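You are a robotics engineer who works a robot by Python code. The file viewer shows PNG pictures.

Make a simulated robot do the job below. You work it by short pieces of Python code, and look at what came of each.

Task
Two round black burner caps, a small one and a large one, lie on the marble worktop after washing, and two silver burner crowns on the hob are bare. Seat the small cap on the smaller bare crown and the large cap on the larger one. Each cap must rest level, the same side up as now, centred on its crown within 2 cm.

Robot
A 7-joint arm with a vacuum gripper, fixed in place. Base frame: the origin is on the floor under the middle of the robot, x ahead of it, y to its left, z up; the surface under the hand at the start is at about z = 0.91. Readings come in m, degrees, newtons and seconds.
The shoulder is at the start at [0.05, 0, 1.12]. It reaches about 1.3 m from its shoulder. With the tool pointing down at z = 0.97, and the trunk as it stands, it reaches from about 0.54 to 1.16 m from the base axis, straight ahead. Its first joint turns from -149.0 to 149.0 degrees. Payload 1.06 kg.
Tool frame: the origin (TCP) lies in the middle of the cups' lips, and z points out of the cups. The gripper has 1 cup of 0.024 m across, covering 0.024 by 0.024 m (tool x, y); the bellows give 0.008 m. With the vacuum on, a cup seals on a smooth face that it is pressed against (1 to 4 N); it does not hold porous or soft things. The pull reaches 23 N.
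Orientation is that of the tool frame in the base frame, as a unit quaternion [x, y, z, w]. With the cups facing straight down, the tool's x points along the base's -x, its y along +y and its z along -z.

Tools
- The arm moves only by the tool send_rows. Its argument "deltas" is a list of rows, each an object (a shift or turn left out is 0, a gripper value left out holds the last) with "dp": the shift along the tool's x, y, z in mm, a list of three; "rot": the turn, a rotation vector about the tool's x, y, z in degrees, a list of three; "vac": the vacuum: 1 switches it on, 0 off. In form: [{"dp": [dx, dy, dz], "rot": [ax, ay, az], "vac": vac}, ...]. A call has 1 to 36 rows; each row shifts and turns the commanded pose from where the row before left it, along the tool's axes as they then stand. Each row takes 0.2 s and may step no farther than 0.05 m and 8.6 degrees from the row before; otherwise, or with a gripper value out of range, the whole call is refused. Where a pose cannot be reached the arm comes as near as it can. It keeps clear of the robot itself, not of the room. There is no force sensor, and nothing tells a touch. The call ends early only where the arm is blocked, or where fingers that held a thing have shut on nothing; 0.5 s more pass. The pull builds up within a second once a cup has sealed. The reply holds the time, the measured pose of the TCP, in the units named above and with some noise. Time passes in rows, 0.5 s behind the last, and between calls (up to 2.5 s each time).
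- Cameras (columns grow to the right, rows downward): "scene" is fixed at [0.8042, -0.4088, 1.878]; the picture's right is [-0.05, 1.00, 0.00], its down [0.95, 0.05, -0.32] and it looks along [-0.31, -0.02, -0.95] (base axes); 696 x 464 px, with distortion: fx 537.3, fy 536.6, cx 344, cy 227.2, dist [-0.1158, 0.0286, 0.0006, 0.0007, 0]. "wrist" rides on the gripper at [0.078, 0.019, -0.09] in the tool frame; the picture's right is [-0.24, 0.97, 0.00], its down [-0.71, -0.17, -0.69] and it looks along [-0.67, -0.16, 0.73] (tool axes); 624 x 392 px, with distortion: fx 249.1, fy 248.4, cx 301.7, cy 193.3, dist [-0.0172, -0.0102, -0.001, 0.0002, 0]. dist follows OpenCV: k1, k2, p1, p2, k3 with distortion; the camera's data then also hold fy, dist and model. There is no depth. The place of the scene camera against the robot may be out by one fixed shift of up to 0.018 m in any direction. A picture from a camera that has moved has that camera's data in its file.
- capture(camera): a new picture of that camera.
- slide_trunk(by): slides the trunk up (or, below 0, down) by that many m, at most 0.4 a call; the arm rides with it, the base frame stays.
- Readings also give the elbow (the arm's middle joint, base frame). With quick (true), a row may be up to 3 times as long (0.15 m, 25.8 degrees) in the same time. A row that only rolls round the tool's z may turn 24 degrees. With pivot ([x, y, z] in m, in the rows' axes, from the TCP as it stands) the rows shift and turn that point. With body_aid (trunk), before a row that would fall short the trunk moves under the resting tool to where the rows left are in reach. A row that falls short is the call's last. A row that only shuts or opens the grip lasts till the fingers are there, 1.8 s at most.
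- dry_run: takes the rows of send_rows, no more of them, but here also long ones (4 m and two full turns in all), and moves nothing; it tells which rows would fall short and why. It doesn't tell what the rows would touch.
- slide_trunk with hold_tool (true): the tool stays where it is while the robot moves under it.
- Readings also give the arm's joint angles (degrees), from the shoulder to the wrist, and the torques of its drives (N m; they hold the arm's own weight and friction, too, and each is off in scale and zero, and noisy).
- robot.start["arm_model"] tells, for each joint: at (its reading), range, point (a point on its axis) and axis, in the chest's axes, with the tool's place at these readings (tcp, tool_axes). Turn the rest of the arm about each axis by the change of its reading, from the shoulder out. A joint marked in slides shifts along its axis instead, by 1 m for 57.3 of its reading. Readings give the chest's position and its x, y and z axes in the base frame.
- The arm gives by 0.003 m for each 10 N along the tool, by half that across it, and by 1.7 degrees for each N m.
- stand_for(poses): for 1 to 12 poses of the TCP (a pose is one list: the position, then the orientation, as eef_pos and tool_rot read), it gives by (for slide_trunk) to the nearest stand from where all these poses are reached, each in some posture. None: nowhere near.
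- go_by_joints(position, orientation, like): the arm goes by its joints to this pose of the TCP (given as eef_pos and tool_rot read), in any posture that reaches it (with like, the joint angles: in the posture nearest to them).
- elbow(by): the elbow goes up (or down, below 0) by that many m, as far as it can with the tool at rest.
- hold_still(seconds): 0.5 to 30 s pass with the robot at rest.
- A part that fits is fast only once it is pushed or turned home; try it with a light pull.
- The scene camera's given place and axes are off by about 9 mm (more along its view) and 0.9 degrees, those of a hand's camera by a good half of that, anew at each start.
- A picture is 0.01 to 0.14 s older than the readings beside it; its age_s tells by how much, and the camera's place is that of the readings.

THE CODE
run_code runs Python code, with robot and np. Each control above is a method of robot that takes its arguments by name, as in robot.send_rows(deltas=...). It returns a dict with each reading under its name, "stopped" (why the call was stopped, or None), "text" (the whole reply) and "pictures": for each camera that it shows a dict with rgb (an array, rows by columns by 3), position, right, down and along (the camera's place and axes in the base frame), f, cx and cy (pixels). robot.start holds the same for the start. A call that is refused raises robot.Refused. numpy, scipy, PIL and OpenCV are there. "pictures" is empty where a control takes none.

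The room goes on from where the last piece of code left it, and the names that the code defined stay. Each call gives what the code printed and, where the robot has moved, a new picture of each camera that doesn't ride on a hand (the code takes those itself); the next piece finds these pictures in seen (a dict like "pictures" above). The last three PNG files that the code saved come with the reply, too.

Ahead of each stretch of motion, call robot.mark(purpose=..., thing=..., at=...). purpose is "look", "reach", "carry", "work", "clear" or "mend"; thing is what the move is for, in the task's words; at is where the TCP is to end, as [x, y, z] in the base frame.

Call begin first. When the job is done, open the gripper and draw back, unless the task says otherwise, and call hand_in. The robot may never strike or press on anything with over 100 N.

Request:
begin()

```text
The code runs in /workdir/runs/start0.
clock: 0.0
eef_pos: [0.9202, -0.1832, 1.1605]
tool_rot: [0.0, 1.0, 0.0, 0.0]
joint angles: [11.9, 104.7, 11.0, 14.2, 0.0, -104.7, -11.9]
joint torques: [1.56, 24.52, 8.26, 5.49, 0.18, -0.25, -0.36]
elbow: [0.8243, -0.164, 1.3278]
trunk travel left (down, up): [-0.615, 0.095]
chest position: [-0.0, -0.0004, 1.1206]
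chest axes: [[1.0, 0.0, 0.0], [0.0, 1.0, 0.0], [0.0, 0.0, 1.0]]
at 0 s; pictures: scene
```

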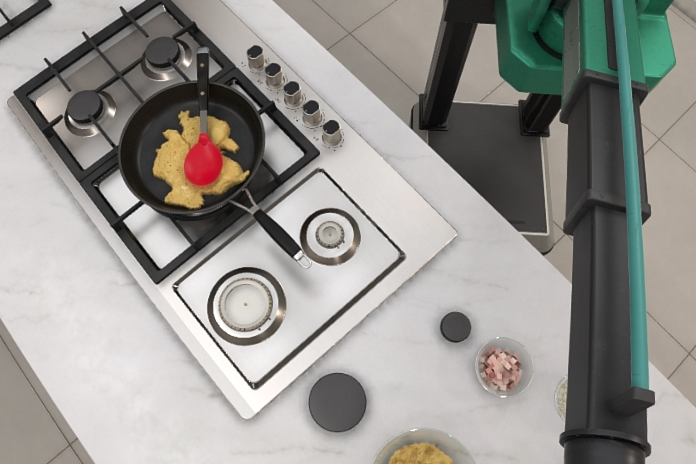

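```python
from PIL import Image
import cv2
s=robot.start
for k,v in s.items():
    if k!='pictures': print(k,v)
for k,p in s['pictures'].items():
    print(k,{a:b for a,b in p.items() if a!='rgb'})
r=robot.capture(camera='wrist')
w0=r['pictures']['wrist']
print({a:b for a,b in w0.items() if a!='rgb'})
Image.fromarray(w0['rgb']).resize((1248,784),Image.LANCZOS).save('w0.png')
sc=s['pictures']['scene']
Image.fromarray(sc['rgb']).resize((1392,928),Image.LANCZOS).save('s0.png')
```

```text
stopped None
text clock: 0.0
eef_pos: [0.9202, -0.1832, 1.1605]
tool_rot: [0.0, 1.0, 0.0, 0.0]
joint angles: [11.9, 104.7, 11.0, 14.2, 0.0, -104.7, -11.9]
joint torques: [1.56, 24.52, 8.26, 5.49, 0.18, -0.25, -0.36]
elbow: [0.8243, -0.164, 1.3278]
trunk travel left (down, up): [-0.615, 0.095]
chest position: [-0.0, -0.0004, 1.1206]
chest axes: [[1.0, 0.0, 0.0], [0.0, 1.0, 0.0], [0.0, 0.0, 1.0]]
clock 0.0
eef_pos [0.9202, -0.1832, 1.1605]
tool_rot [0.0, 1.0, 0.0, 0.0]
joint angles [11.9, 104.7, 11.0, 14.2, 0.0, -104.7, -11.9]
joint torques [1.56, 24.52, 8.26, 5.49, 0.18, -0.25, -0.36]
elbow [0.8243, -0.164, 1.3278]
trunk travel left (down, up) [-0.615, 0.095]
chest position [-0.0, -0.0004, 1.1206]
chest axes [[1.0, 0.0, 0.0], [0.0, 1.0, 0.0], [0.0, 0.0, 1.0]]
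arm_model {'at': [11.89, 104.72, 11.03, 14.21, 0.0, -104.72, -11.89], 'range': [[-147.0, 147.0], [38.0, 138.0], [0.0, 18.0], [0.0, 18.0], [-164.0, 164.0], [-115.0, 115.0], [-172.0, 172.0]], 'point': [[0.05, 0.0, -0.1299], [0.05, 0.0, 0.0001], [0.5729, -0.1101, 0.1405], [0.8265, -0.1636, 0.2086], [0.8265, -0.1636, 0.2086], [0.9211, -0.1835, 0.234], [0.9211, -0.1835, 0.169]], 'axis': [[0.0, 0.0, -1.0], [-0.2061, -0.9785, 0.0], [0.9464, -0.1993, 0.2541], [0.9464, -0.1993, 0.2541], [0.9464, -0.1993, 0.2541], [-0.2061, -0.9785, 0.0], [0.0, 0.0, -1.0]], 'slides': [False, False, True, True, False, False, False], 'tcp': [0.9211, -0.1835, 0.041], 'tool_axes': [[-1.0, 0.0, 0.0], [0.0, 1.0, 0.0], [0.0, 0.0, -1.0]]}
scene {'position': array([ 0.8042, -0.4088,  1.878 ]), 'right': array([-0.0492,  0.9988,  0.    ]), 'down': array([ 0.9479,  0.0467, -0.315 ]), 'along': array([-0.3146, -0.0155, -0.9491]), 'f': 537.3, 'cx': 344.0, 'cy': 227.2, 'fy': 536.6, 'dist': array([-0.1158,  0.0286,  0.0006,  0.0007,  0.    ]), 'model': 'radial', 'age_s': 0.111}
wrist {'position': array([ 0.8416, -0.1642,  1.2495]), 'right': array([ 2.360e-01,  9.717e-01, -7.000e-04]), 'down': array([ 0.7072, -0.1712,  0.686 ]), 'along': array([ 0.6665, -0.1625, -0.7276]), 'f': 249.1, 'cx': 301.7, 'cy': 193.3, 'fy': 248.4, 'dist': array([-0.0172, -0.0102, -0.001 ,  0.0002,  0.    ]), 'model': 'radial', 'age_s': 0.121}
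{'position': array([ 0.8416, -0.1642,  1.2495]), 'right': array([ 2.360e-01,  9.717e-01, -7.000e-04]), 'down': array([ 0.7072, -0.1712,  0.686 ]), 'along': array([ 0.6665, -0.1625, -0.7276]), 'f': 249.1, 'cx': 301.7, 'cy': 193.3, 'fy': 248.4, 'dist': array([-0.0172, -0.0102, -0.001 ,  0.0002,  0.    ]), 'model': 'radial', 'age_s': 0.121}
at 0 s; pictures: w0.png, s0.png
```

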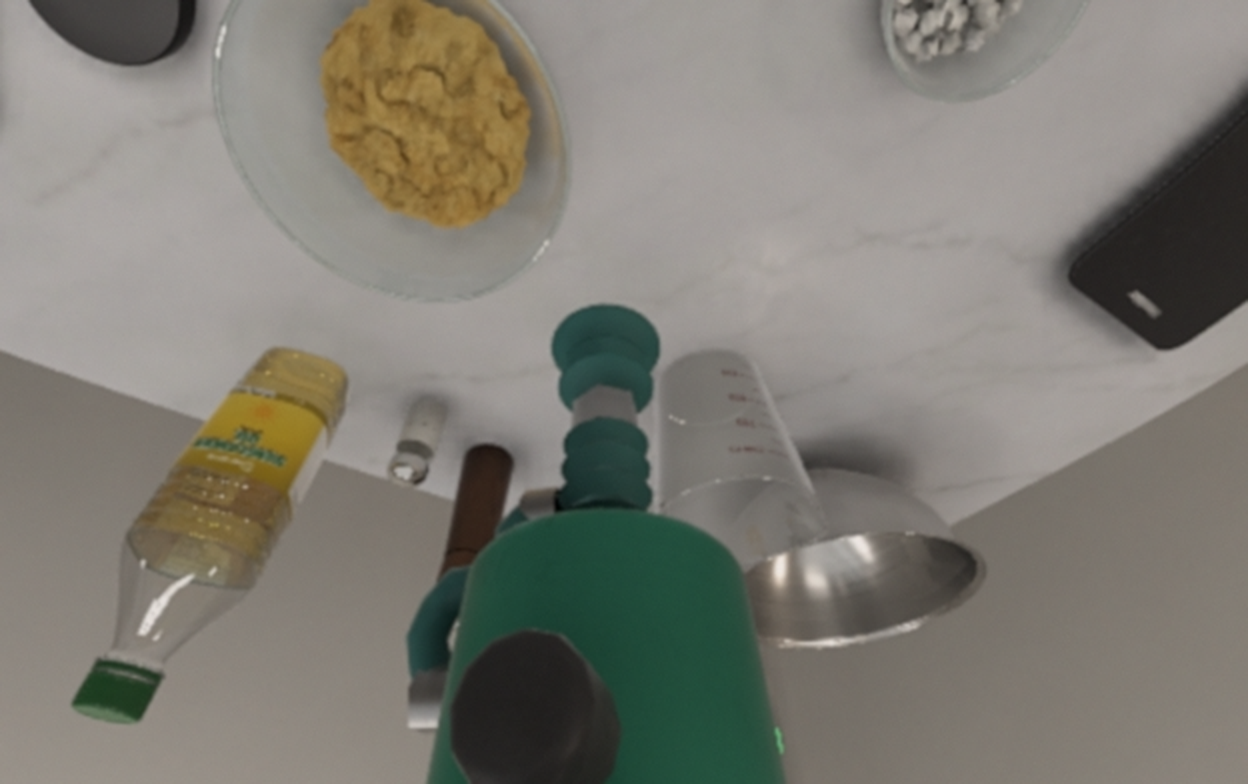

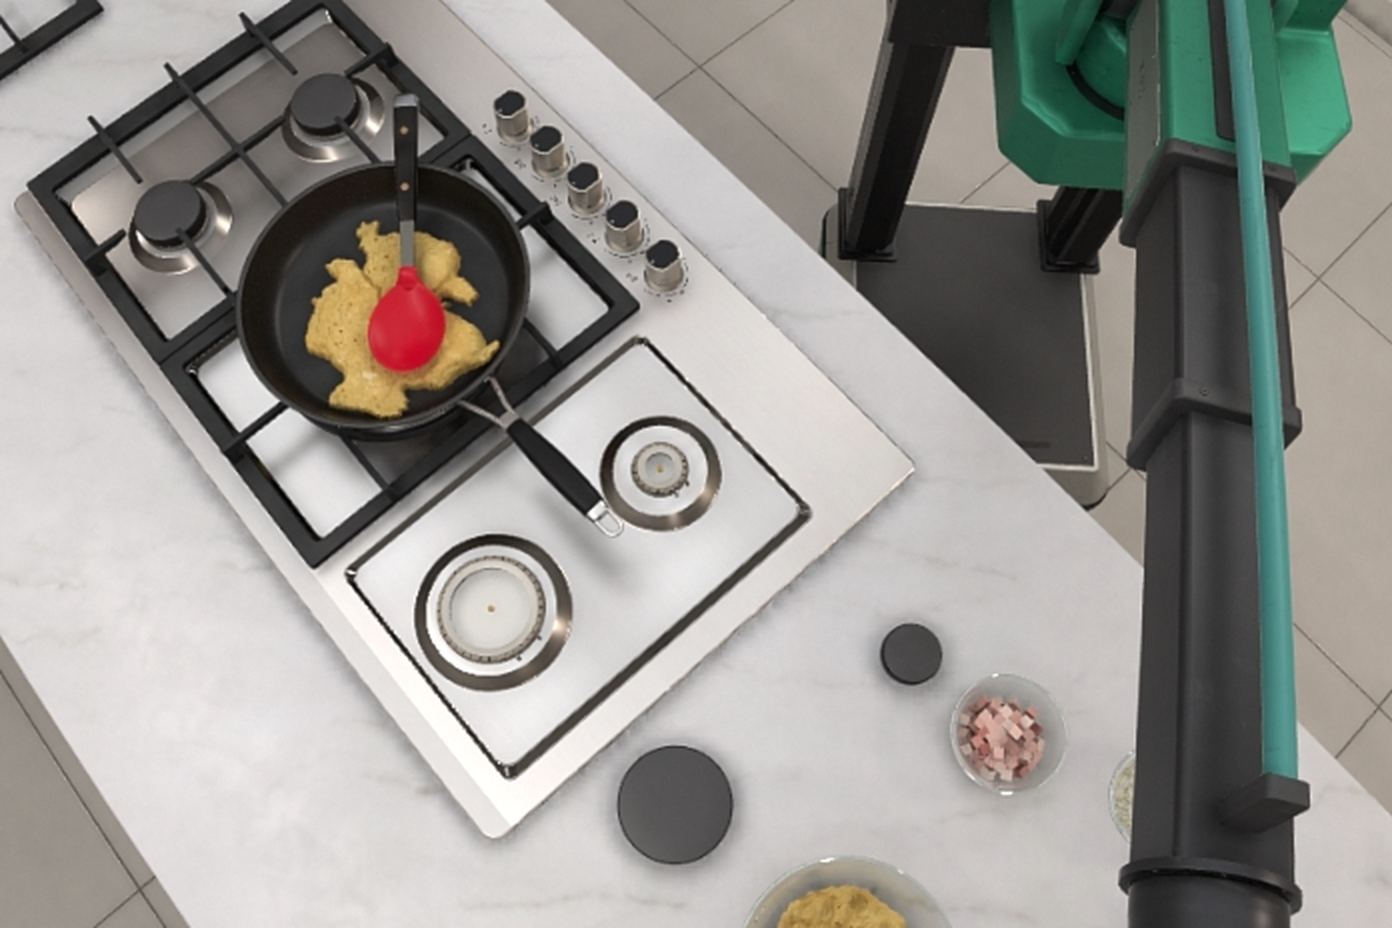

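```python
def K(p): return np.array([[p['f'],0,p['cx']],[0,p['fy'],p['cy']],[0,0,1]])
def ray(p,uv):
    uv=np.asarray(uv,float).reshape(-1,1,2)
    n=cv2.undistortPointsIter(uv,K(p),np.array(p['dist']),None,None,(cv2.TERM_CRITERIA_COUNT|cv2.TERM_CRITERIA_EPS,50,1e-9)).reshape(-1,2)
    return n[:,:1]*p['right']+n[:,1:]*p['down']+p['along']
def onz(p,uv,z):
    d=ray(p,uv); return p['position']+d*((z-p['position'][2])/d[:,2:])
def proj(p,P):
    P=np.asarray(P,float).reshape(-1,3)-p['position']
    c=np.stack([P@p['right'],P@p['down'],P@p['along']],1)
    return cv2.projectPoints(c,np.zeros(3),np.zeros(3),K(p),np.array(p['dist']))[0].reshape(-1,2)
def crop(rgb,x0,y0,x1,y1,k,name):
    Image.fromarray(rgb[y0:y1,x0:x1]).resize(((x1-x0)*k,(y1-y0)*k),Image.BICUBIC).save(name)
ims=[robot.capture(camera='scene')['pictures']['scene']['rgb'].astype(float) for i in range(6)]
savg=np.mean(ims,0).round().astype(np.uint8)
crop(savg,190,190,380,360,7,'a.png')
crop(savg,290,295,550,464,5,'b.png')
for n,uv,z in [('small cap',(455.5,326.5),.92),('large cap',(337.3,401.7),.92),('small crown',(329.5,233.5),.94),('large crown',(245,304),.94),('handle',(305,262),1.0)]:
    print(n,onz(sc,uv,z))
print(robot.capture(camera='scene')['text'])
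```

```text
small cap [[ 0.66348626 -0.21661953  0.92      ]]
large cap [[ 0.80229739 -0.42046188  0.92      ]]
small crown [[ 0.50675052 -0.45005909  0.94      ]]
large crown [[ 0.64482595 -0.59181317  0.94      ]]
handle [[ 0.57827086 -0.48582304  1.        ]]
taken
at 0 s; pictures: a.png, b.png
```

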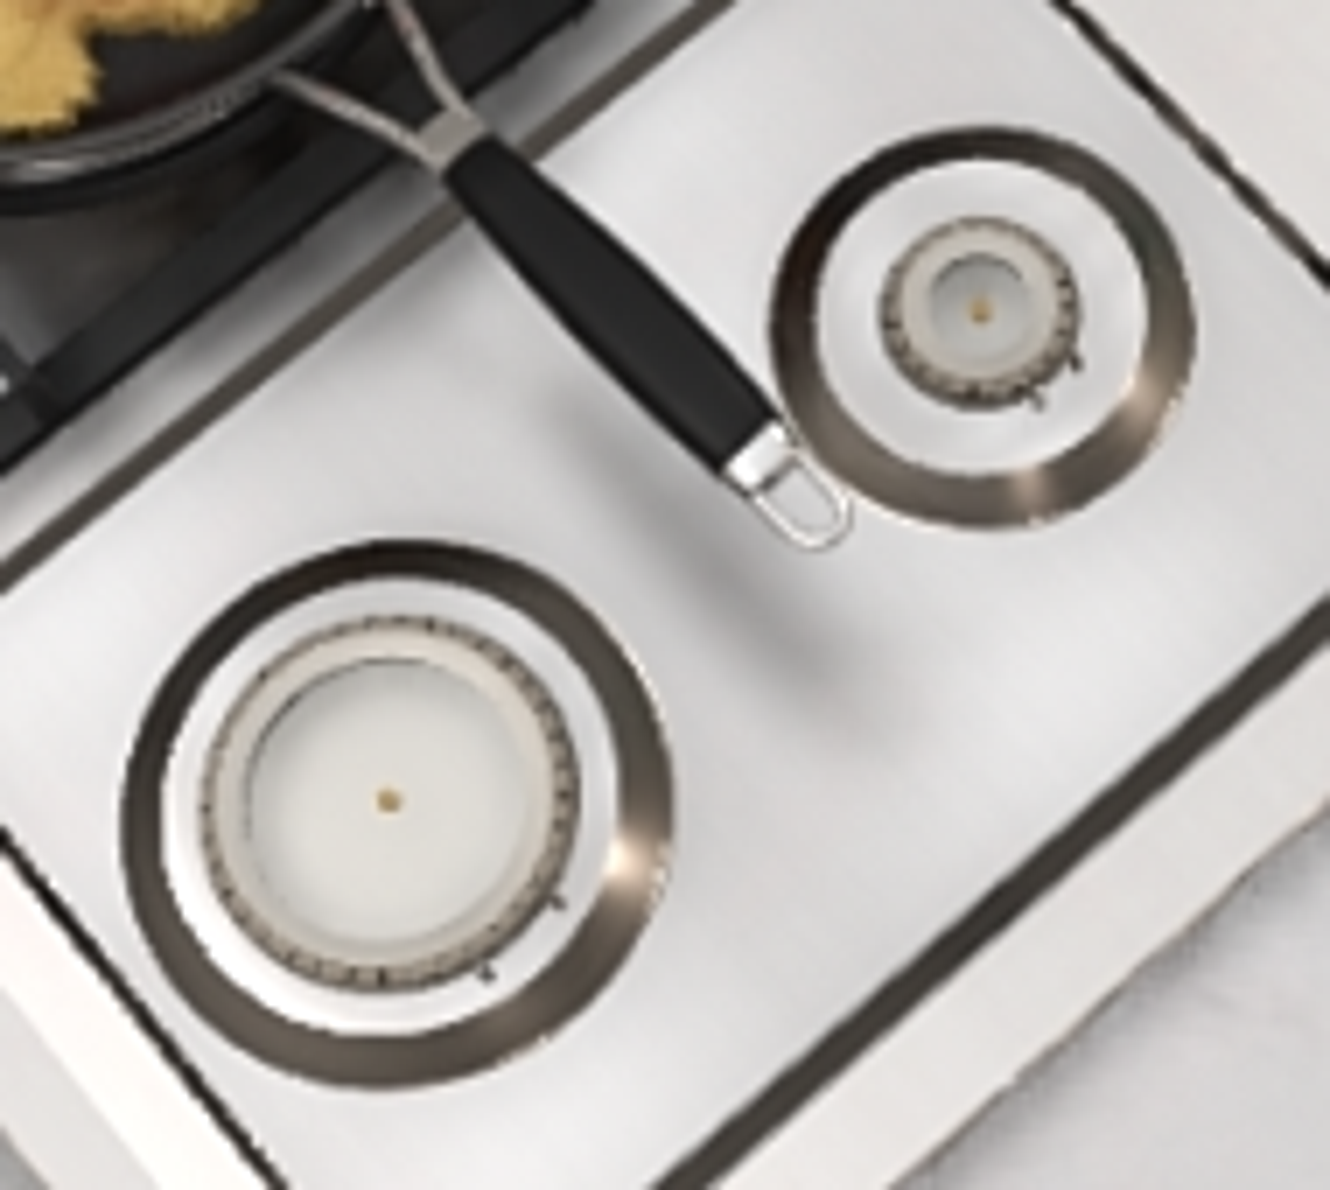

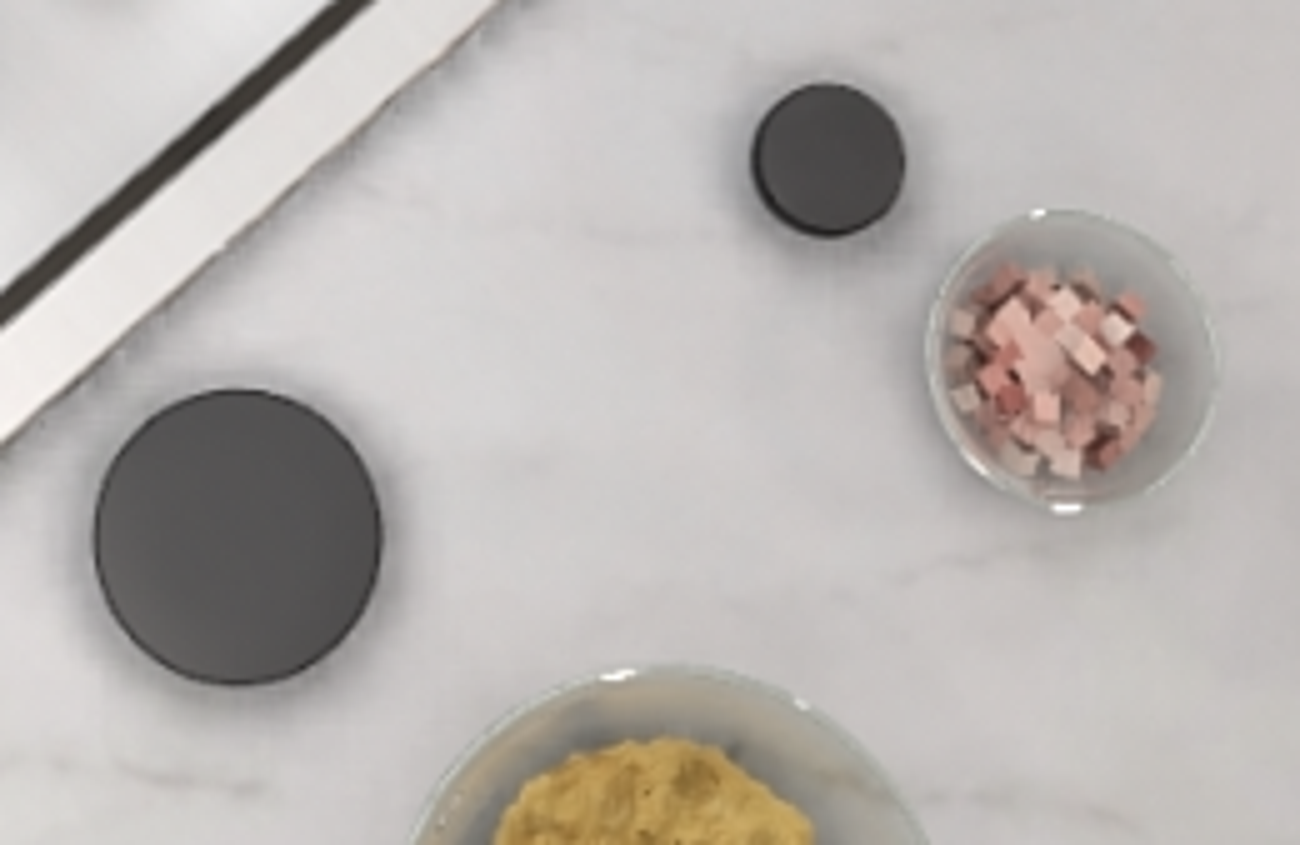

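```python
from scipy.spatial.transform import Rotation as Rot, Slerp
R0=Rot.from_quat([0,1,0,0])
def Ryaw(a): return Rot.from_euler('z',a,degrees=True)*R0
cmd={'p':np.array(s['eef_pos']),'yaw':0.0}
def rows_for(pts,yaws):
    p=cmd['p'].copy(); y=cmd['yaw']; rows=[]
    for q,a in zip(pts,yaws):
        R=Ryaw(y)
        rows.append({'dp':(R.inv().apply(np.array(q)-p)*1000).tolist(),'rot':np.degrees((R.inv()*Ryaw(a)).as_rotvec()).tolist()})
        p=np.array(q);y=a
    return rows
def ease(n): 
    t=np.arange(1,n+1)/n; return (1-np.cos(np.pi*t))/2
def line(q,n,yaw=None):
    e=ease(n); yaw=cmd['yaw'] if yaw is None else yaw
    return cmd['p']+e[:,None]*(np.array(q)-cmd['p']), cmd['yaw']+e*(yaw-cmd['yaw'])
log=[]
def go(pts,yaws,vac=None):
    rows=rows_for(pts,yaws)
    if vac is not None:
        for i,v in vac.items(): rows[i]['vac']=v
    r=robot.send_rows(deltas=rows)
    cmd['p']=np.array(pts[-1]);cmd['yaw']=float(yaws[-1])
    log.append(r); print(r['text']); print('stopped',r['stopped'],'cmd',cmd)
    return r
def snap(cam,n=4):
    ps=[robot.capture(camera=cam)['pictures'][cam] for i in range(n)]
    p=dict(ps[-1]); p['rgb']=np.mean([q['rgb'].astype(float) for q in ps],0).round().astype(np.uint8)
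    for k in ['position','right','down','along']: p[k]=np.mean([q[k] for q in ps],0)
    return p
def show(p,name,k=2):
    h,w=p['rgb'].shape[:2]; Image.fromarray(p['rgb']).resize((w*k,h*k),Image.LANCZOS).save(name)
W=[snap('wrist')]
S0=dict(sc);S0['rgb']=savg
tgt=[0.660,-0.217,1.03]
pts,ys=line(tgt,11)
print(robot.dry_run(deltas=rows_for(pts,ys))['text'])
robot.mark(purpose='reach',thing='small burner cap',at=[0.663,-0.217,0.925])
r=go(pts,ys)
W.append(snap('wrist')); show(W[-1],'w1.png')
print({a:b for a,b in W[-1].items() if a!='rgb'})
```

```text
every row is in reach
clock: 2.7
eef_pos: [0.6622, -0.2168, 1.0323]
tool_rot: [0.0, 1.0, 0.0, 0.0]
joint angles: [19.6, 99.2, 3.6, 6.6, 0.0, -99.2, -19.6]
joint torques: [1.16, 17.49, 4.75, 3.3, 0.06, -0.19, -0.15]
elbow: [0.5682, -0.1861, 1.2086]
joints allow a turn about the tool's z of: [190.0, -150.0]
trunk travel left (down, up): [-0.615, 0.095]
chest position: [-0.0, -0.0004, 1.1206]
chest axes: [[1.0, 0.0, 0.0], [0.0, 1.0, 0.0], [0.0, 0.0, 1.0]]
stopped None cmd {'p': array([ 0.66 , -0.217,  1.03 ]), 'yaw': 0.0}
{'position': array([ 0.5831, -0.1985,  1.1195]), 'right': array([2.349e-01, 9.720e-01, 3.000e-04]), 'down': array([ 0.7081, -0.1714,  0.685 ]), 'along': array([ 0.666 , -0.1607, -0.7286]), 'f': 249.1, 'cx': 301.7, 'cy': 193.3, 'fy': 248.4, 'dist': array([-0.0172, -0.0102, -0.001 ,  0.0002,  0.    ]), 'model': 'radial', 'age_s': 0.098}
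at 3 s; pictures: scene, w1.png
```

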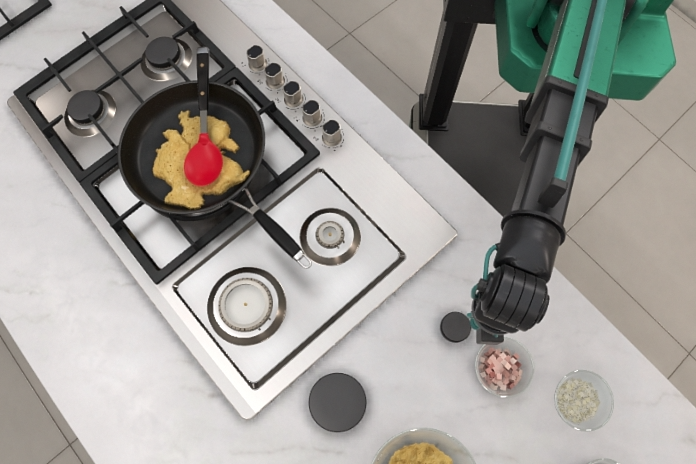

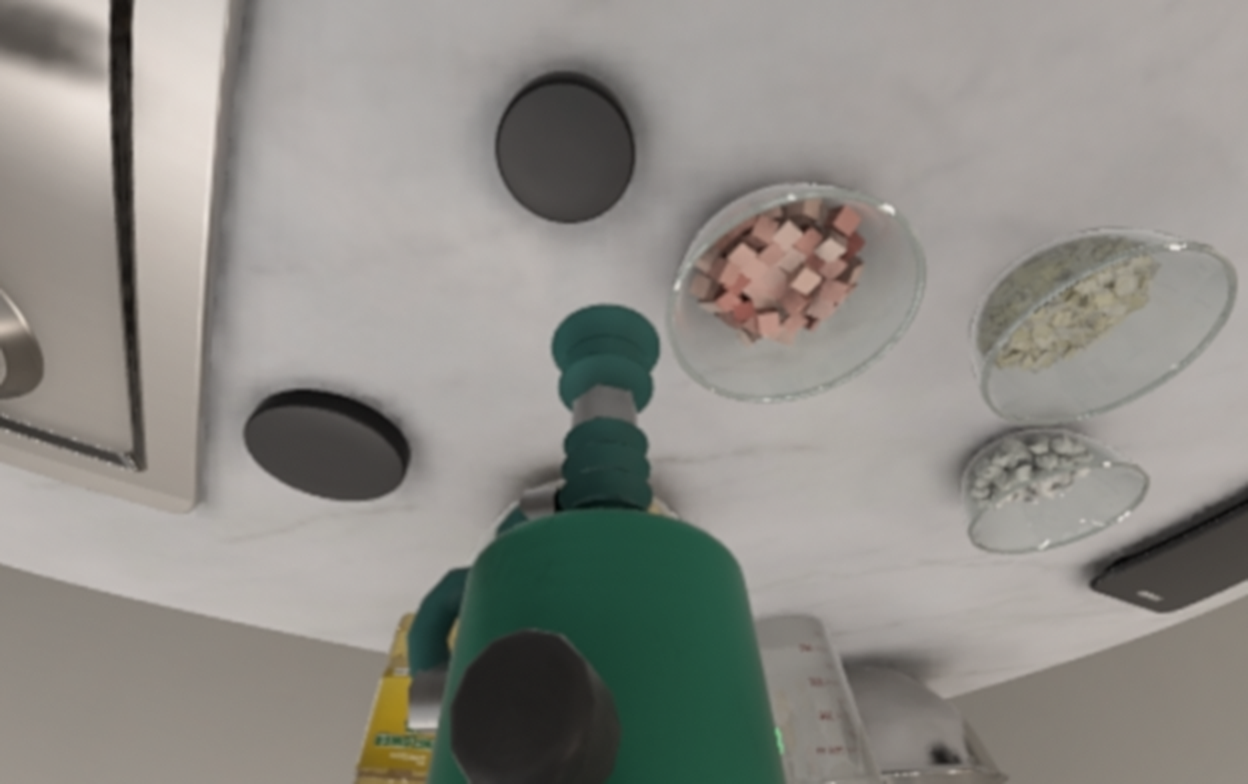

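```python
from scipy.ndimage import map_coordinates, gaussian_filter
from scipy.optimize import least_squares
def dark_edge(p,c,thr=None,rmax=70,n=72):
    g=p['rgb'].astype(float).mean(2); out=[]
    for a in np.linspace(0,2*np.pi,n,endpoint=False):
        t=np.arange(3,rmax,0.1); x=c[0]+t*np.cos(a); y=c[1]+t*np.sin(a)
        ok=(x>1)&(y>1)&(x<g.shape[1]-2)&(y<g.shape[0]-2)
        v=map_coordinates(g,[y,x],order=1)
        i=np.where((v>thr)&ok)[0]
        if len(i)==0: continue
        i=i[0]
        if i<25 or i+25>=len(t) or not ok[i+24]: continue
        lo=v[i-25:i].min(); hi=v[i:i+25].max(); m=(lo+hi)/2
        j=i-25+np.argmin(v[i-25:i]); j=j+np.where(v[j:]>m)[0][0]
        out.append((x[j],y[j]))
    return np.array(out)
E={}
E['s','S0']=dark_edge(S0,(455.5,326.5),120); E['l','S0']=dark_edge(S0,(337.3,401.7),125)
E['s',1]=dark_edge(W[1],(283,74),95); E['l',1]=dark_edge(W[1],(163,223),100); E['l',0]=dark_edge(W[0],(60,4),100)
for k,v in E.items(): print(k,len(v),cv2.fitEllipse(v.astype(np.float32)))
crop(W[1]['rgb'],230,20,350,230,6,'a.png'); crop(W[1]['rgb'],100,180,230,270,8,'b.png')
tcp=np.array([0.6612,-0.2172,1.031])
th=np.linspace(0,2*np.pi,9)[:-1]
print(proj(W[1],tcp)); print(proj(W[1],tcp+0.012*np.stack([np.cos(th-0.237),np.sin(th-0.237),0*th],1)))
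def tri(obs):
    A=np.zeros((3,3));b=np.zeros(3)
    for p,uv in obs:
        d=ray(p,uv)[0];d/=np.linalg.norm(d);M=np.eye(3)-np.outer(d,d);A+=M;b+=M@p['position']
    X=np.linalg.solve(A,b); return X,[ (proj(p,X)[0]-uv).round(1) for p,uv in obs]
print(tri([(S0,(456,326)),(W[1],(282.5,78))]))
print(tri([(S0,(337.3,401.7)),(W[1],(163,227))]))
for i in range(5): print(robot.capture(camera='wrist')['pictures']['wrist']['position'])
print(robot.capture(camera='wrist').keys())
```

```text
('s', 'S0') 72 ((455.1501770019531, 326.70355224609375), (30.77629280090332, 31.37789535522461), 123.51944732666016)
('l', 'S0') 72 ((337.0498046875, 402.0947265625), (58.301788330078125, 59.93251037597656), 3.0049350261688232)
('s', 1) 72 ((282.5101013183594, 73.3928451538086), (70.21332550048828, 76.63507843017578), 173.2891387939453)
('l', 1) 72 ((163.64964294433594, 222.07891845703125), (52.80057907104492, 86.02591705322266), 105.22657012939453)
('l', 0) 37 ((52.343116760253906, -12.723003387451172), (76.02590942382812, 104.24076080322266), 133.34603881835938)
[[301.99756699 188.90405164]]
[[301.98129677 206.18760365]
 [318.85026993 201.35352424]
 [327.00851492 188.89329428]
 [320.60226246 175.16347597]
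 [302.01677803 169.06102684]
 [283.42038224 175.17729036]
 [276.9885164  188.91133368]
 [285.12219398 201.36534636]]
(array([ 0.65426506, -0.22177321,  0.90748953]), [array([-4.7, -3.7]), array([12. ,  5.8])])
(array([ 0.79459204, -0.42727363,  0.91441728]), [array([-3.7, -4.8]), array([8. , 2.8])])
[ 0.5831 -0.1985  1.1195]
[ 0.5831 -0.1985  1.1195]
[ 0.5831 -0.1985  1.1195]
[ 0.5831 -0.1985  1.1195]
[ 0.5831 -0.1985  1.1195]
dict_keys(['stopped', 'text', 'taken', 'pictures'])
at 3 s; pictures: a.png, b.png
```

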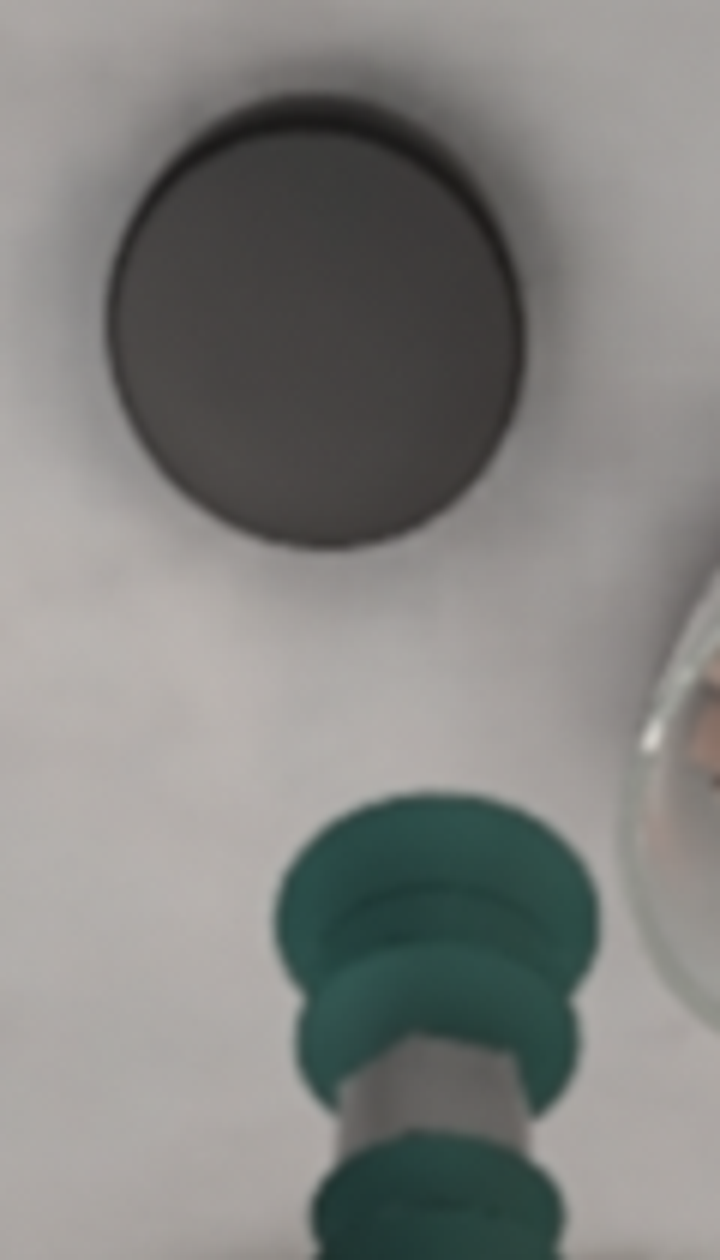

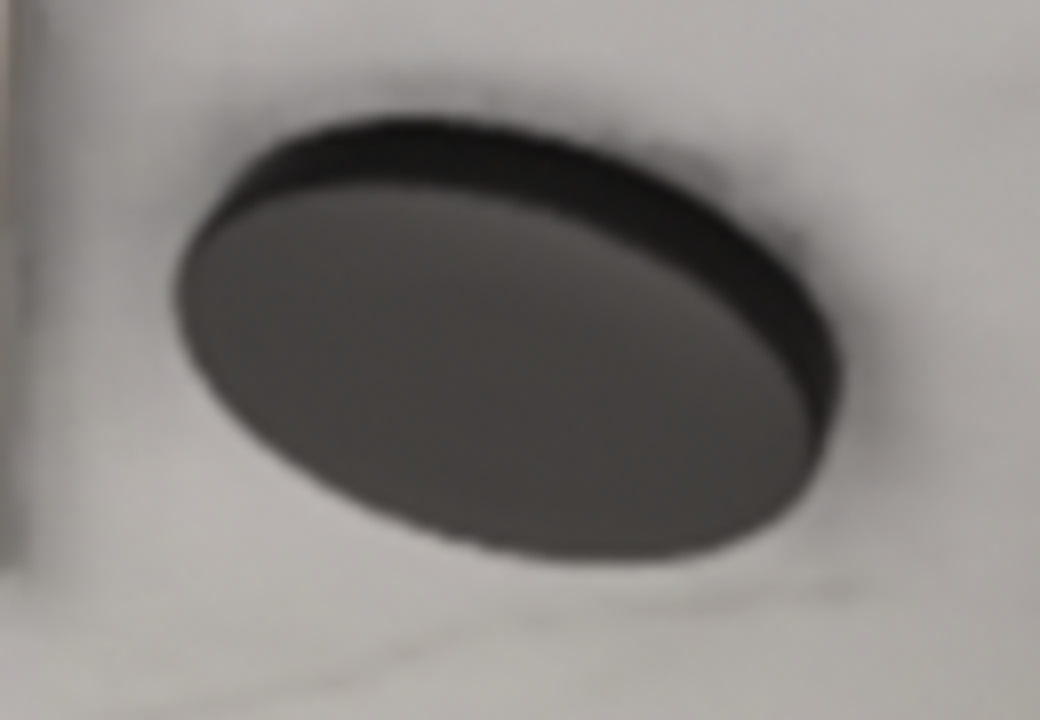

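```python
# cup lip outline (wrist view 1, on light marble)
def cup_edge(p):
    g=p['rgb'].astype(float)[:,:,0]; out=[]; c=(302.5,173)
    for a in np.radians(np.linspace(160,380,45)):
        t=np.arange(12,33,0.1); x=c[0]+t*np.cos(a); y=c[1]+t*np.sin(a)
        v=map_coordinates(g,[y,x],order=1); m=(v[:30].mean()+v[-10:].mean())/2
        j=np.where(v>m)[0][0]; out.append((x[j],y[j]))
    return np.array(out)
CE=cup_edge(W[1]); print(cv2.fitEllipse(CE.astype(np.float32)))
Wyaw=[0,0]
def corr(p,dt,dr):
    q=dict(p); R=Rot.from_rotvec(dr)
    q['position']=p['position']+dt
    for k in ['right','down','along']: q[k]=R.apply(p[k])
    return q
def sil(p,uv,x,y,r,zb,zt):
    A=onz(p,uv,zb)[:,:2]-[x,y];B=onz(p,uv,zt)[:,:2]-[x,y]
    D=B-A;t=np.clip(-(A*D).sum(1)/((D*D).sum(1)+1e-12),0,1)
    dist=np.linalg.norm(p['position']-[x,y,zt])
    return (np.linalg.norm(A+t[:,None]*D,axis=1)-r)/dist*p['f']
Wt=dict(W[0]); Wt['position']=np.array([-0.078,0.019,0.09])
for k in ['right','down','along']: Wt[k]=(W[0][k]+W[1][k])/2
class BA:
    def __init__(s): s.P={}; s.F=[]
    def add(s,n,v,sg): s.P[n]=(np.atleast_1d(np.array(v,float)),np.atleast_1d(np.array(sg,float)))
    def un(s,x):
        d={};i=0
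        for n,(v,sg) in s.P.items(): d[n]=v+sg*x[i:i+len(v)];i+=len(v)
        return d
    def solve(s,fn,skip='pv'):
        N=sum(len(v) for v,_ in s.P.values())
        f=lambda x: np.concatenate([x]+[np.ravel(v) for v in fn(s.un(x)).values()])
        o=least_squares(f,np.zeros(N),diff_step=None)
        C=np.sqrt(np.diag(np.linalg.inv(o.jac.T@o.jac)));d=s.un(o.x);i=0
        for n,(v,sg) in s.P.items():
            if not n.startswith(skip): print(n,d[n].round(4),'+-',(C[i:i+len(v)]*sg).round(4))
            i+=len(v)
        print({k:round(float(np.sqrt(np.mean(np.square(v)))),2) for k,v in fn(d).items()})
        return d
def cams(d):
    C={'S0':corr(S0,d['st'],d['sr'])}
    for i,p in enumerate(W):
        Z=Rot.from_euler('z',Wyaw[i],degrees=True)
        C[i]=corr(p,Z.apply(d['wt'])+d['pv%d'%i][:3],Z.apply(d['wr'])+d['pv%d'%i][3:])
    C['T']=corr(Wt,d['wt'],d['wr'])
    return C
def mk():
    b=BA(); b.add('st',[0]*3,[.009]*3); b.add('sr',[0]*3,[.01]*3); b.add('wt',[0]*3,[.004]*3); b.add('wr',[0]*3,[.006]*3)
    for i in range(len(W)): b.add('pv%d'%i,[0]*6,[.0006]*3+[.001]*3)
    b.add('s',[.66,-.22,.028,.925],[.05]*4); b.add('l',[.80,-.42,.05,.925],[.05]*4); b.add('zb',.91,.004); b.add('cup',[.012,0],[.0004,.0007])
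    return b
def fn(d):
    C=cams(d);o={}
    for (n,v),uv in E.items():
        x,y,r_,zt=d[n]; o[n,v]=sil(C[v],uv,x,y,r_,d['zb'][0],zt)/1.2
    o['cup']=sil(C['T'],CE,0,0,d['cup'][0],d['cup'][1],d['cup'][1]+0.001)/1.2
    return o
d=mk().solve(fn)
```

```text
((302.4182434082031, 173.24745178222656), (43.17461395263672, 54.20902633666992), 90.14696502685547)
st [-0.0062 -0.0045 -0.0127] +- [0.0066 0.0065 0.0046]
sr [-0.0054  0.0067  0.0091] +- [0.0068 0.0069 0.0048]
wt [ 0.0063 -0.0021  0.0007] +- [0.0015 0.0007 0.002 ]
wr [ 0.0009 -0.0047 -0.0007] +- [0.0047 0.0043 0.0043]
s [ 0.6508 -0.2301  0.0267  0.922 ] +- [0.0017 0.001  0.0003 0.0026]
l [ 0.79   -0.4303  0.0491  0.9223] +- [0.0022 0.0014 0.0003 0.0024]
zb [0.9098] +- [0.0022]
cup [0.0125 0.0001] +- [0.0003 0.0007]
{('s', 'S0'): 0.09, ('l', 'S0'): 0.12, ('s', 1): 0.18, ('l', 1): 0.4, ('l', 0): 0.07, 'cup': 0.1}
at 3 s; pictures: none, as the robot has not moved
```

```python
S1=snap('scene'); crop(S1['rgb'],430,200,590,360,7,'a.png')
robot.mark(purpose='reach',thing='small burner cap',at=[0.651,-0.230,0.920])
cmd['p']=cmd['p']+np.array([0.001,-0.0003,0.001])   # true commanded pose, from the arm model at the start
pts,ys=line([0.651,-0.230,0.952],5)
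r=go(pts,ys)
W.append(snap('wrist')); Wyaw.append(0); show(W[-1],'w.png')
print(W[-1]['position'])
```

```text
clock: 4.2
eef_pos: [0.6507, -0.23, 0.9505]
tool_rot: [0.0, 1.0, 0.0, 0.0]
joint angles: [21.0, 92.2, 3.3, 6.1, 0.0, -92.2, -21.0]
joint torques: [1.86, 18.89, 1.83, 0.74, 0.23, -0.29, -0.26]
elbow: [0.5603, -0.1946, 1.1387]
joints allow a turn about the tool's z of: [190.0, -150.0]
trunk travel left (down, up): [-0.615, 0.095]
chest position: [-0.0, -0.0004, 1.1206]
chest axes: [[1.0, 0.0, 0.0], [0.0, 1.0, 0.0], [0.0, 0.0, 1.0]]
stopped None cmd {'p': array([ 0.651, -0.23 ,  0.952]), 'yaw': 0.0}
[ 0.5714 -0.2116  1.0388]
at 4 s; pictures: scene, a.png, w.png
```

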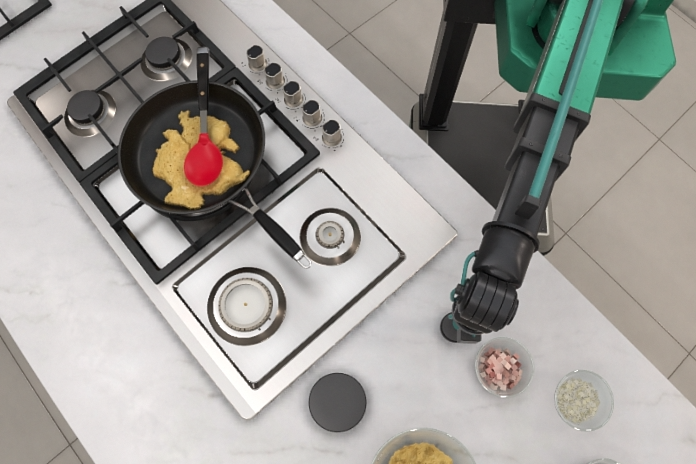

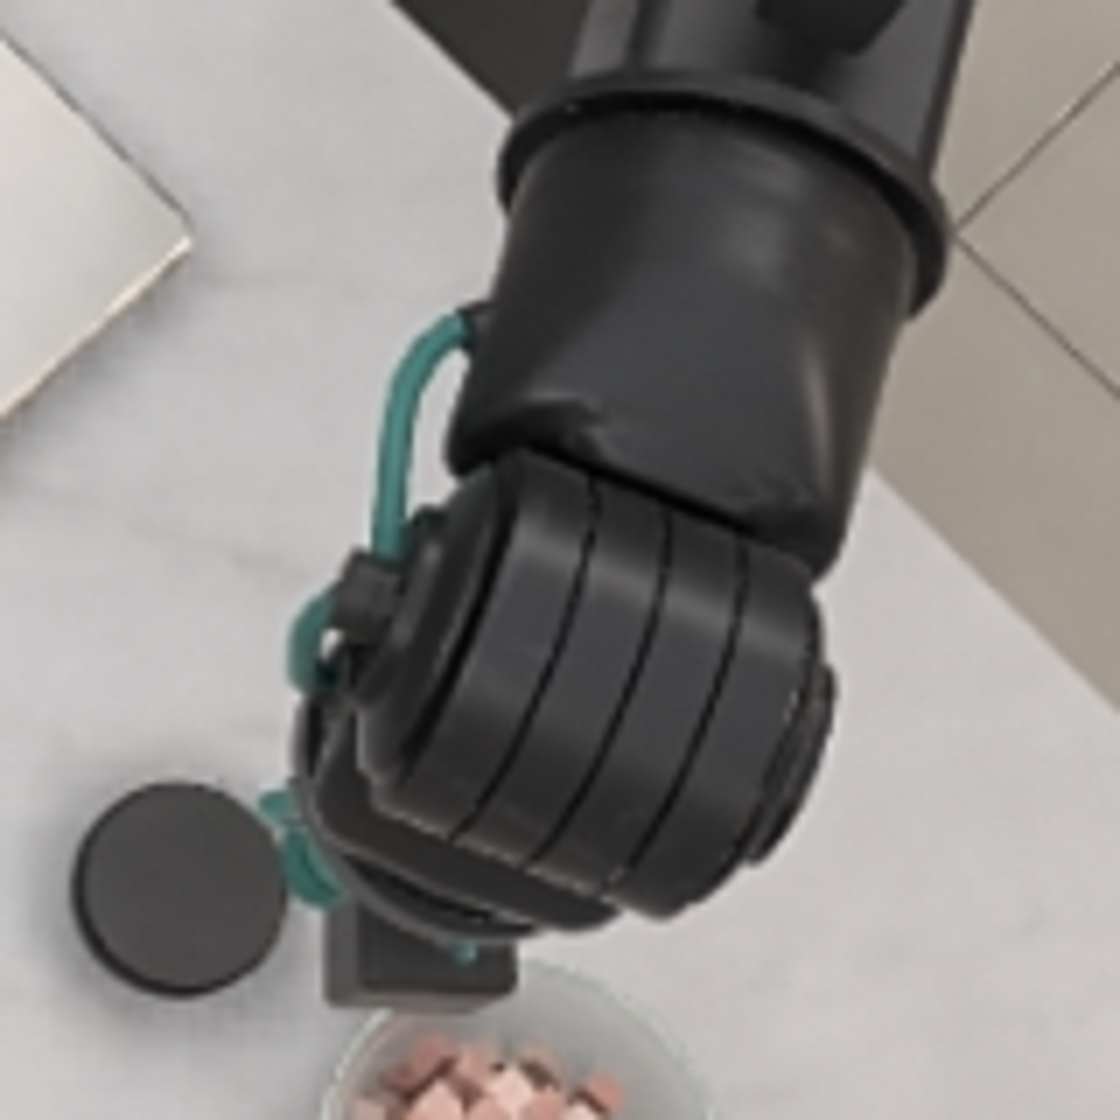

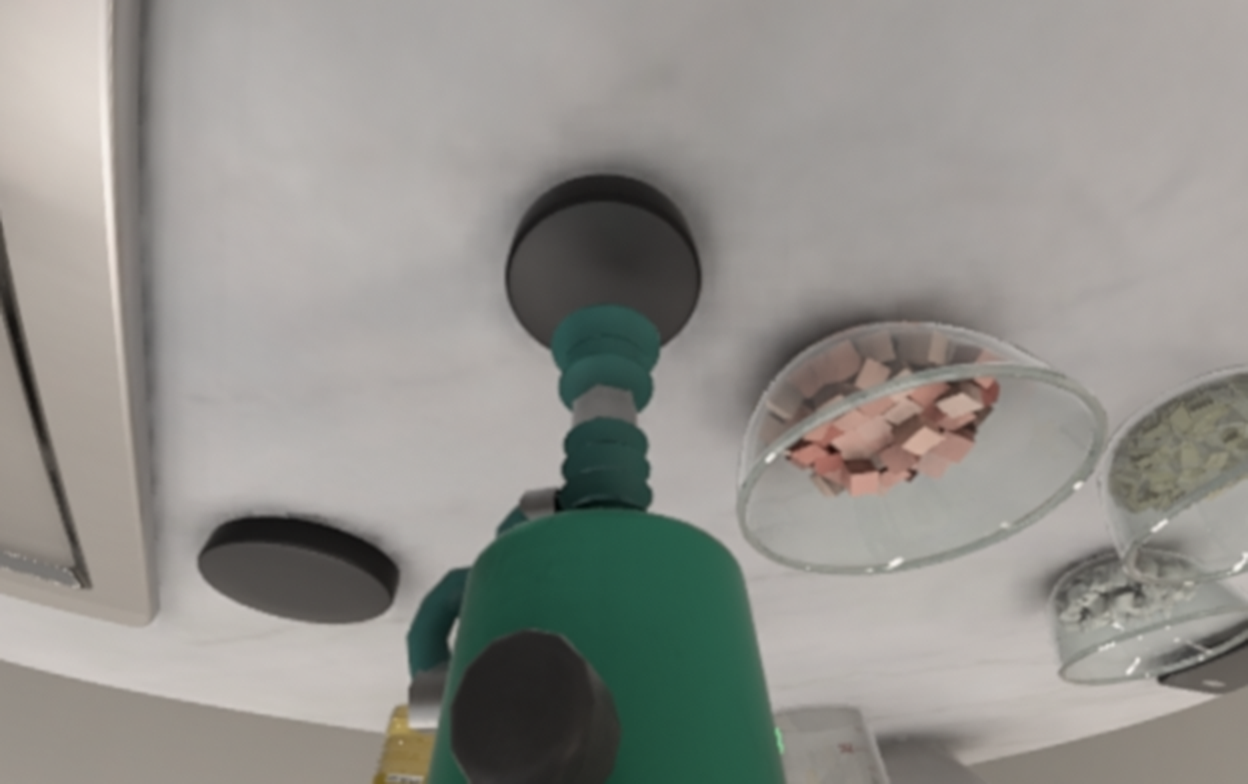

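```python
e=dark_edge(W[2],(301.5,135),90); e=e[(e[:,1]<163)]
E['s',2]=e; E['l',2]=dark_edge(W[2],(149,286),100)
d=mk().solve(fn); C=cams(d)
print('bowl',onz(C['S0'],[(504,367),(475,367),(504,337)],0.96))
print('block',onz(C['S0'],[(430+360/7,200+990/7),(430+517/7,200+985/7)],1.031+0.11),onz(C['S0'],[(430+328/7,200+1005/7)],1.031+0.06))
for z in (.925,.94): print(onz(C['S0'],[(329.5,233.5),(245,304)],z))
print(onz(C['S0'],[(308,267),(255,213)],1.02))
```

```text
st [-0.007  -0.0037 -0.0169] +- [0.0065 0.0063 0.0042]
sr [-0.0115  0.0026  0.001 ] +- [0.0066 0.0069 0.0045]
wt [ 0.0058 -0.0004 -0.0008] +- [0.0015 0.0006 0.0019]
wr [-0.0199 -0.0149 -0.    ] +- [0.0033 0.0031 0.0041]
s [ 0.6552 -0.2337  0.0283  0.9022] +- [0.0016 0.0007 0.0002 0.0023]
l [ 0.7928 -0.4347  0.0487  0.9282] +- [0.0021 0.0011 0.0002 0.0021]
zb [0.9121] +- [0.002]
cup [0.0124 0.0001] +- [0.0003 0.0007]
{('s', 'S0'): 0.63, ('l', 'S0'): 0.16, ('s', 1): 0.25, ('l', 1): 0.48, ('l', 0): 0.13, ('s', 2): 0.65, ('l', 2): 0.69, 'cup': 0.1}
bowl [[ 0.72648578 -0.16242692  0.96      ]
 [ 0.72815305 -0.210695    0.96      ]
 [ 0.67703949 -0.16094373  0.96      ]]
block [[ 0.7081872  -0.24208922  1.141     ]
 [ 0.70613763 -0.21182069  1.141     ]] [[ 0.70528727 -0.23687675  1.091     ]]
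[[ 0.49755594 -0.46480115  0.925     ]
 [ 0.63546807 -0.60658105  0.925     ]]
[[ 0.50235781 -0.46396283  0.94      ]
 [ 0.63805999 -0.6034708   0.94      ]]
[[ 0.5863822  -0.49085771  1.02      ]
 [ 0.49774093 -0.58644034  1.02      ]]
at 4 s; pictures: none, as the robot has not moved
```

```python
def top_edge(p,c,angs,rmin,rmax):
    g=gaussian_filter(p['rgb'].astype(float).mean(2),0.5); out=[]
    for a in np.radians(angs):
        t=np.arange(rmin,rmax,0.1); x=c[0]+t*np.cos(a); y=c[1]+t*np.sin(a)
        v=gaussian_filter(map_coordinates(g,[y,x],order=3),4); j=np.argmin(np.gradient(v)); out.append((x[j],y[j]))
    return np.array(out)
T={}
T['s',2]=top_edge(W[2],(301.5,138),np.linspace(220,320,20),25,50)
T['s',1]=top_edge(W[1],(283,76),np.linspace(240,300,12),25,40)
T['l',1]=top_edge(W[1],(162,226),np.linspace(230,330,16),10,38)
T['l',2]=top_edge(W[2],(148,290),np.linspace(230,330,16),10,38)
def mk():
    b=BA(); b.add('st',[0]*3,[.009]*3); b.add('sr',[0]*3,[.01]*3); b.add('wt',[0]*3,[.004]*3); b.add('wr',[0]*3,[.006]*3)
    for i in range(len(W)): b.add('pv%d'%i,[0]*6,[.0006]*3+[.001]*3)
    b.add('s',[.651,-.23,.0267,.922],[.03]*4); b.add('l',[.79,-.43,.049,.922],[.03]*4); b.add('zb',.91,.004); b.add('cup',[.012,0],[.0004,.0007])
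    return b
def fn(d):
    C=cams(d);o={}
    for (n,v),uv in E.items():
        x,y,r_,zt=d[n]; o[n,v]=sil(C[v],uv,x,y,r_,d['zb'][0],zt)/1.2
    for (n,v),uv in T.items():
        x,y,r_,zt=d[n]; o['t',n,v]=sil(C[v],uv,x,y,r_-0.0005,zt,zt)/2
    o['cup']=sil(C['T'],CE,0,0,d['cup'][0],d['cup'][1],d['cup'][1]+0.001)/1.2
    o['pos']=np.array([min(0,d[n][3]-d['zb'][0]-.008)*3e4 for n in 'sl'])
    return o
d=mk().solve(fn); C=cams(d)
im=cv2.resize(W[2]['rgb'],None,fx=3,fy=3,interpolation=cv2.INTER_CUBIC)
for D in (E,T):
  for (n,v),uv in D.items():
    if v==2:
        for u in uv: cv2.circle(im,tuple((u*3+1).round().astype(int).tolist()),1,(255,0,0),-1)
Image.fromarray(im[200:1000,200:1200]).save('a.png')
```

```text
st [-0.004  -0.0088 -0.0114] +- [0.0065 0.0064 0.0041]
sr [-0.002   0.0095  0.0095] +- [0.0067 0.0069 0.0045]
wt [ 0.0063 -0.0017  0.0008] +- [0.0015 0.0006 0.0019]
wr [-0.0033 -0.0038 -0.001 ] +- [0.0027 0.0026 0.0041]
s [ 0.6499 -0.2308  0.0263  0.9244] +- [0.0016 0.0006 0.0002 0.0021]
l [ 0.7897 -0.4316  0.0486  0.9239] +- [0.002  0.001  0.0002 0.002 ]
zb [0.9097] +- [0.002]
cup [0.0125 0.0001] +- [0.0003 0.0007]
{('s', 'S0'): 0.17, ('l', 'S0'): 0.3, ('s', 1): 0.22, ('l', 1): 0.44, ('l', 0): 0.08, ('s', 2): 0.34, ('l', 2): 0.58, ('t', 's', 2): 0.42, ('t', 's', 1): 0.47, ('t', 'l', 1): 0.15, ('t', 'l', 2): 0.3, 'cup': 0.09, 'pos': 0.0}
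at 4 s; pictures: a.png
```

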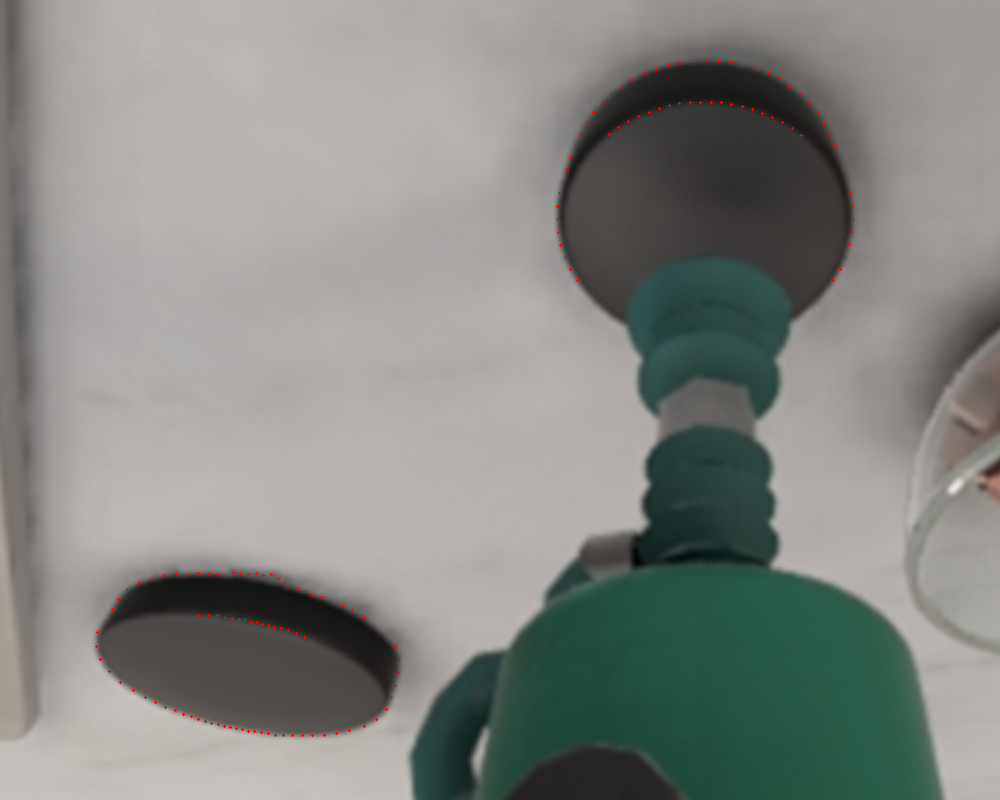

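```python
robot.mark(purpose='reach',thing='small burner cap',at=[0.650,-0.2307,0.9205])
pts,ys=line([0.650,-0.2307,0.9205],5)
pts=np.vstack([pts,pts[-1],pts[-1]]); ys=np.r_[ys,ys[-1],ys[-1]]
r=go(pts,ys,vac={4:1})
Wg=snap('wrist'); show(Wg,'w.png'); crop(Wg['rgb'],230,110,380,270,6,'a.png')
print(Wg['position'])
```

```text
clock: 5.7
eef_pos: [0.6504, -0.2296, 0.9217]
tool_rot: [0.0, 1.0, 0.0, 0.0]
joint angles: [20.9, 89.5, 3.2, 6.1, 0.0, -89.5, -20.9]
joint torques: [1.83, 1.01, -0.61, -1.77, 0.29, -0.46, -0.38]
elbow: [0.5574, -0.1953, 1.1161]
joints allow a turn about the tool's z of: [190.0, -150.0]
trunk travel left (down, up): [-0.615, 0.095]
chest position: [-0.0002, -0.0003, 1.1206]
chest axes: [[1.0, 0.0, 0.0002], [0.0, 1.0, -0.0001], [-0.0002, 0.0001, 1.0]]
stopped None cmd {'p': array([ 0.65  , -0.2307,  0.9205]), 'yaw': 0.0}
[ 0.5699 -0.2108  1.0095]
at 6 s; pictures: scene, w.png, a.png
```

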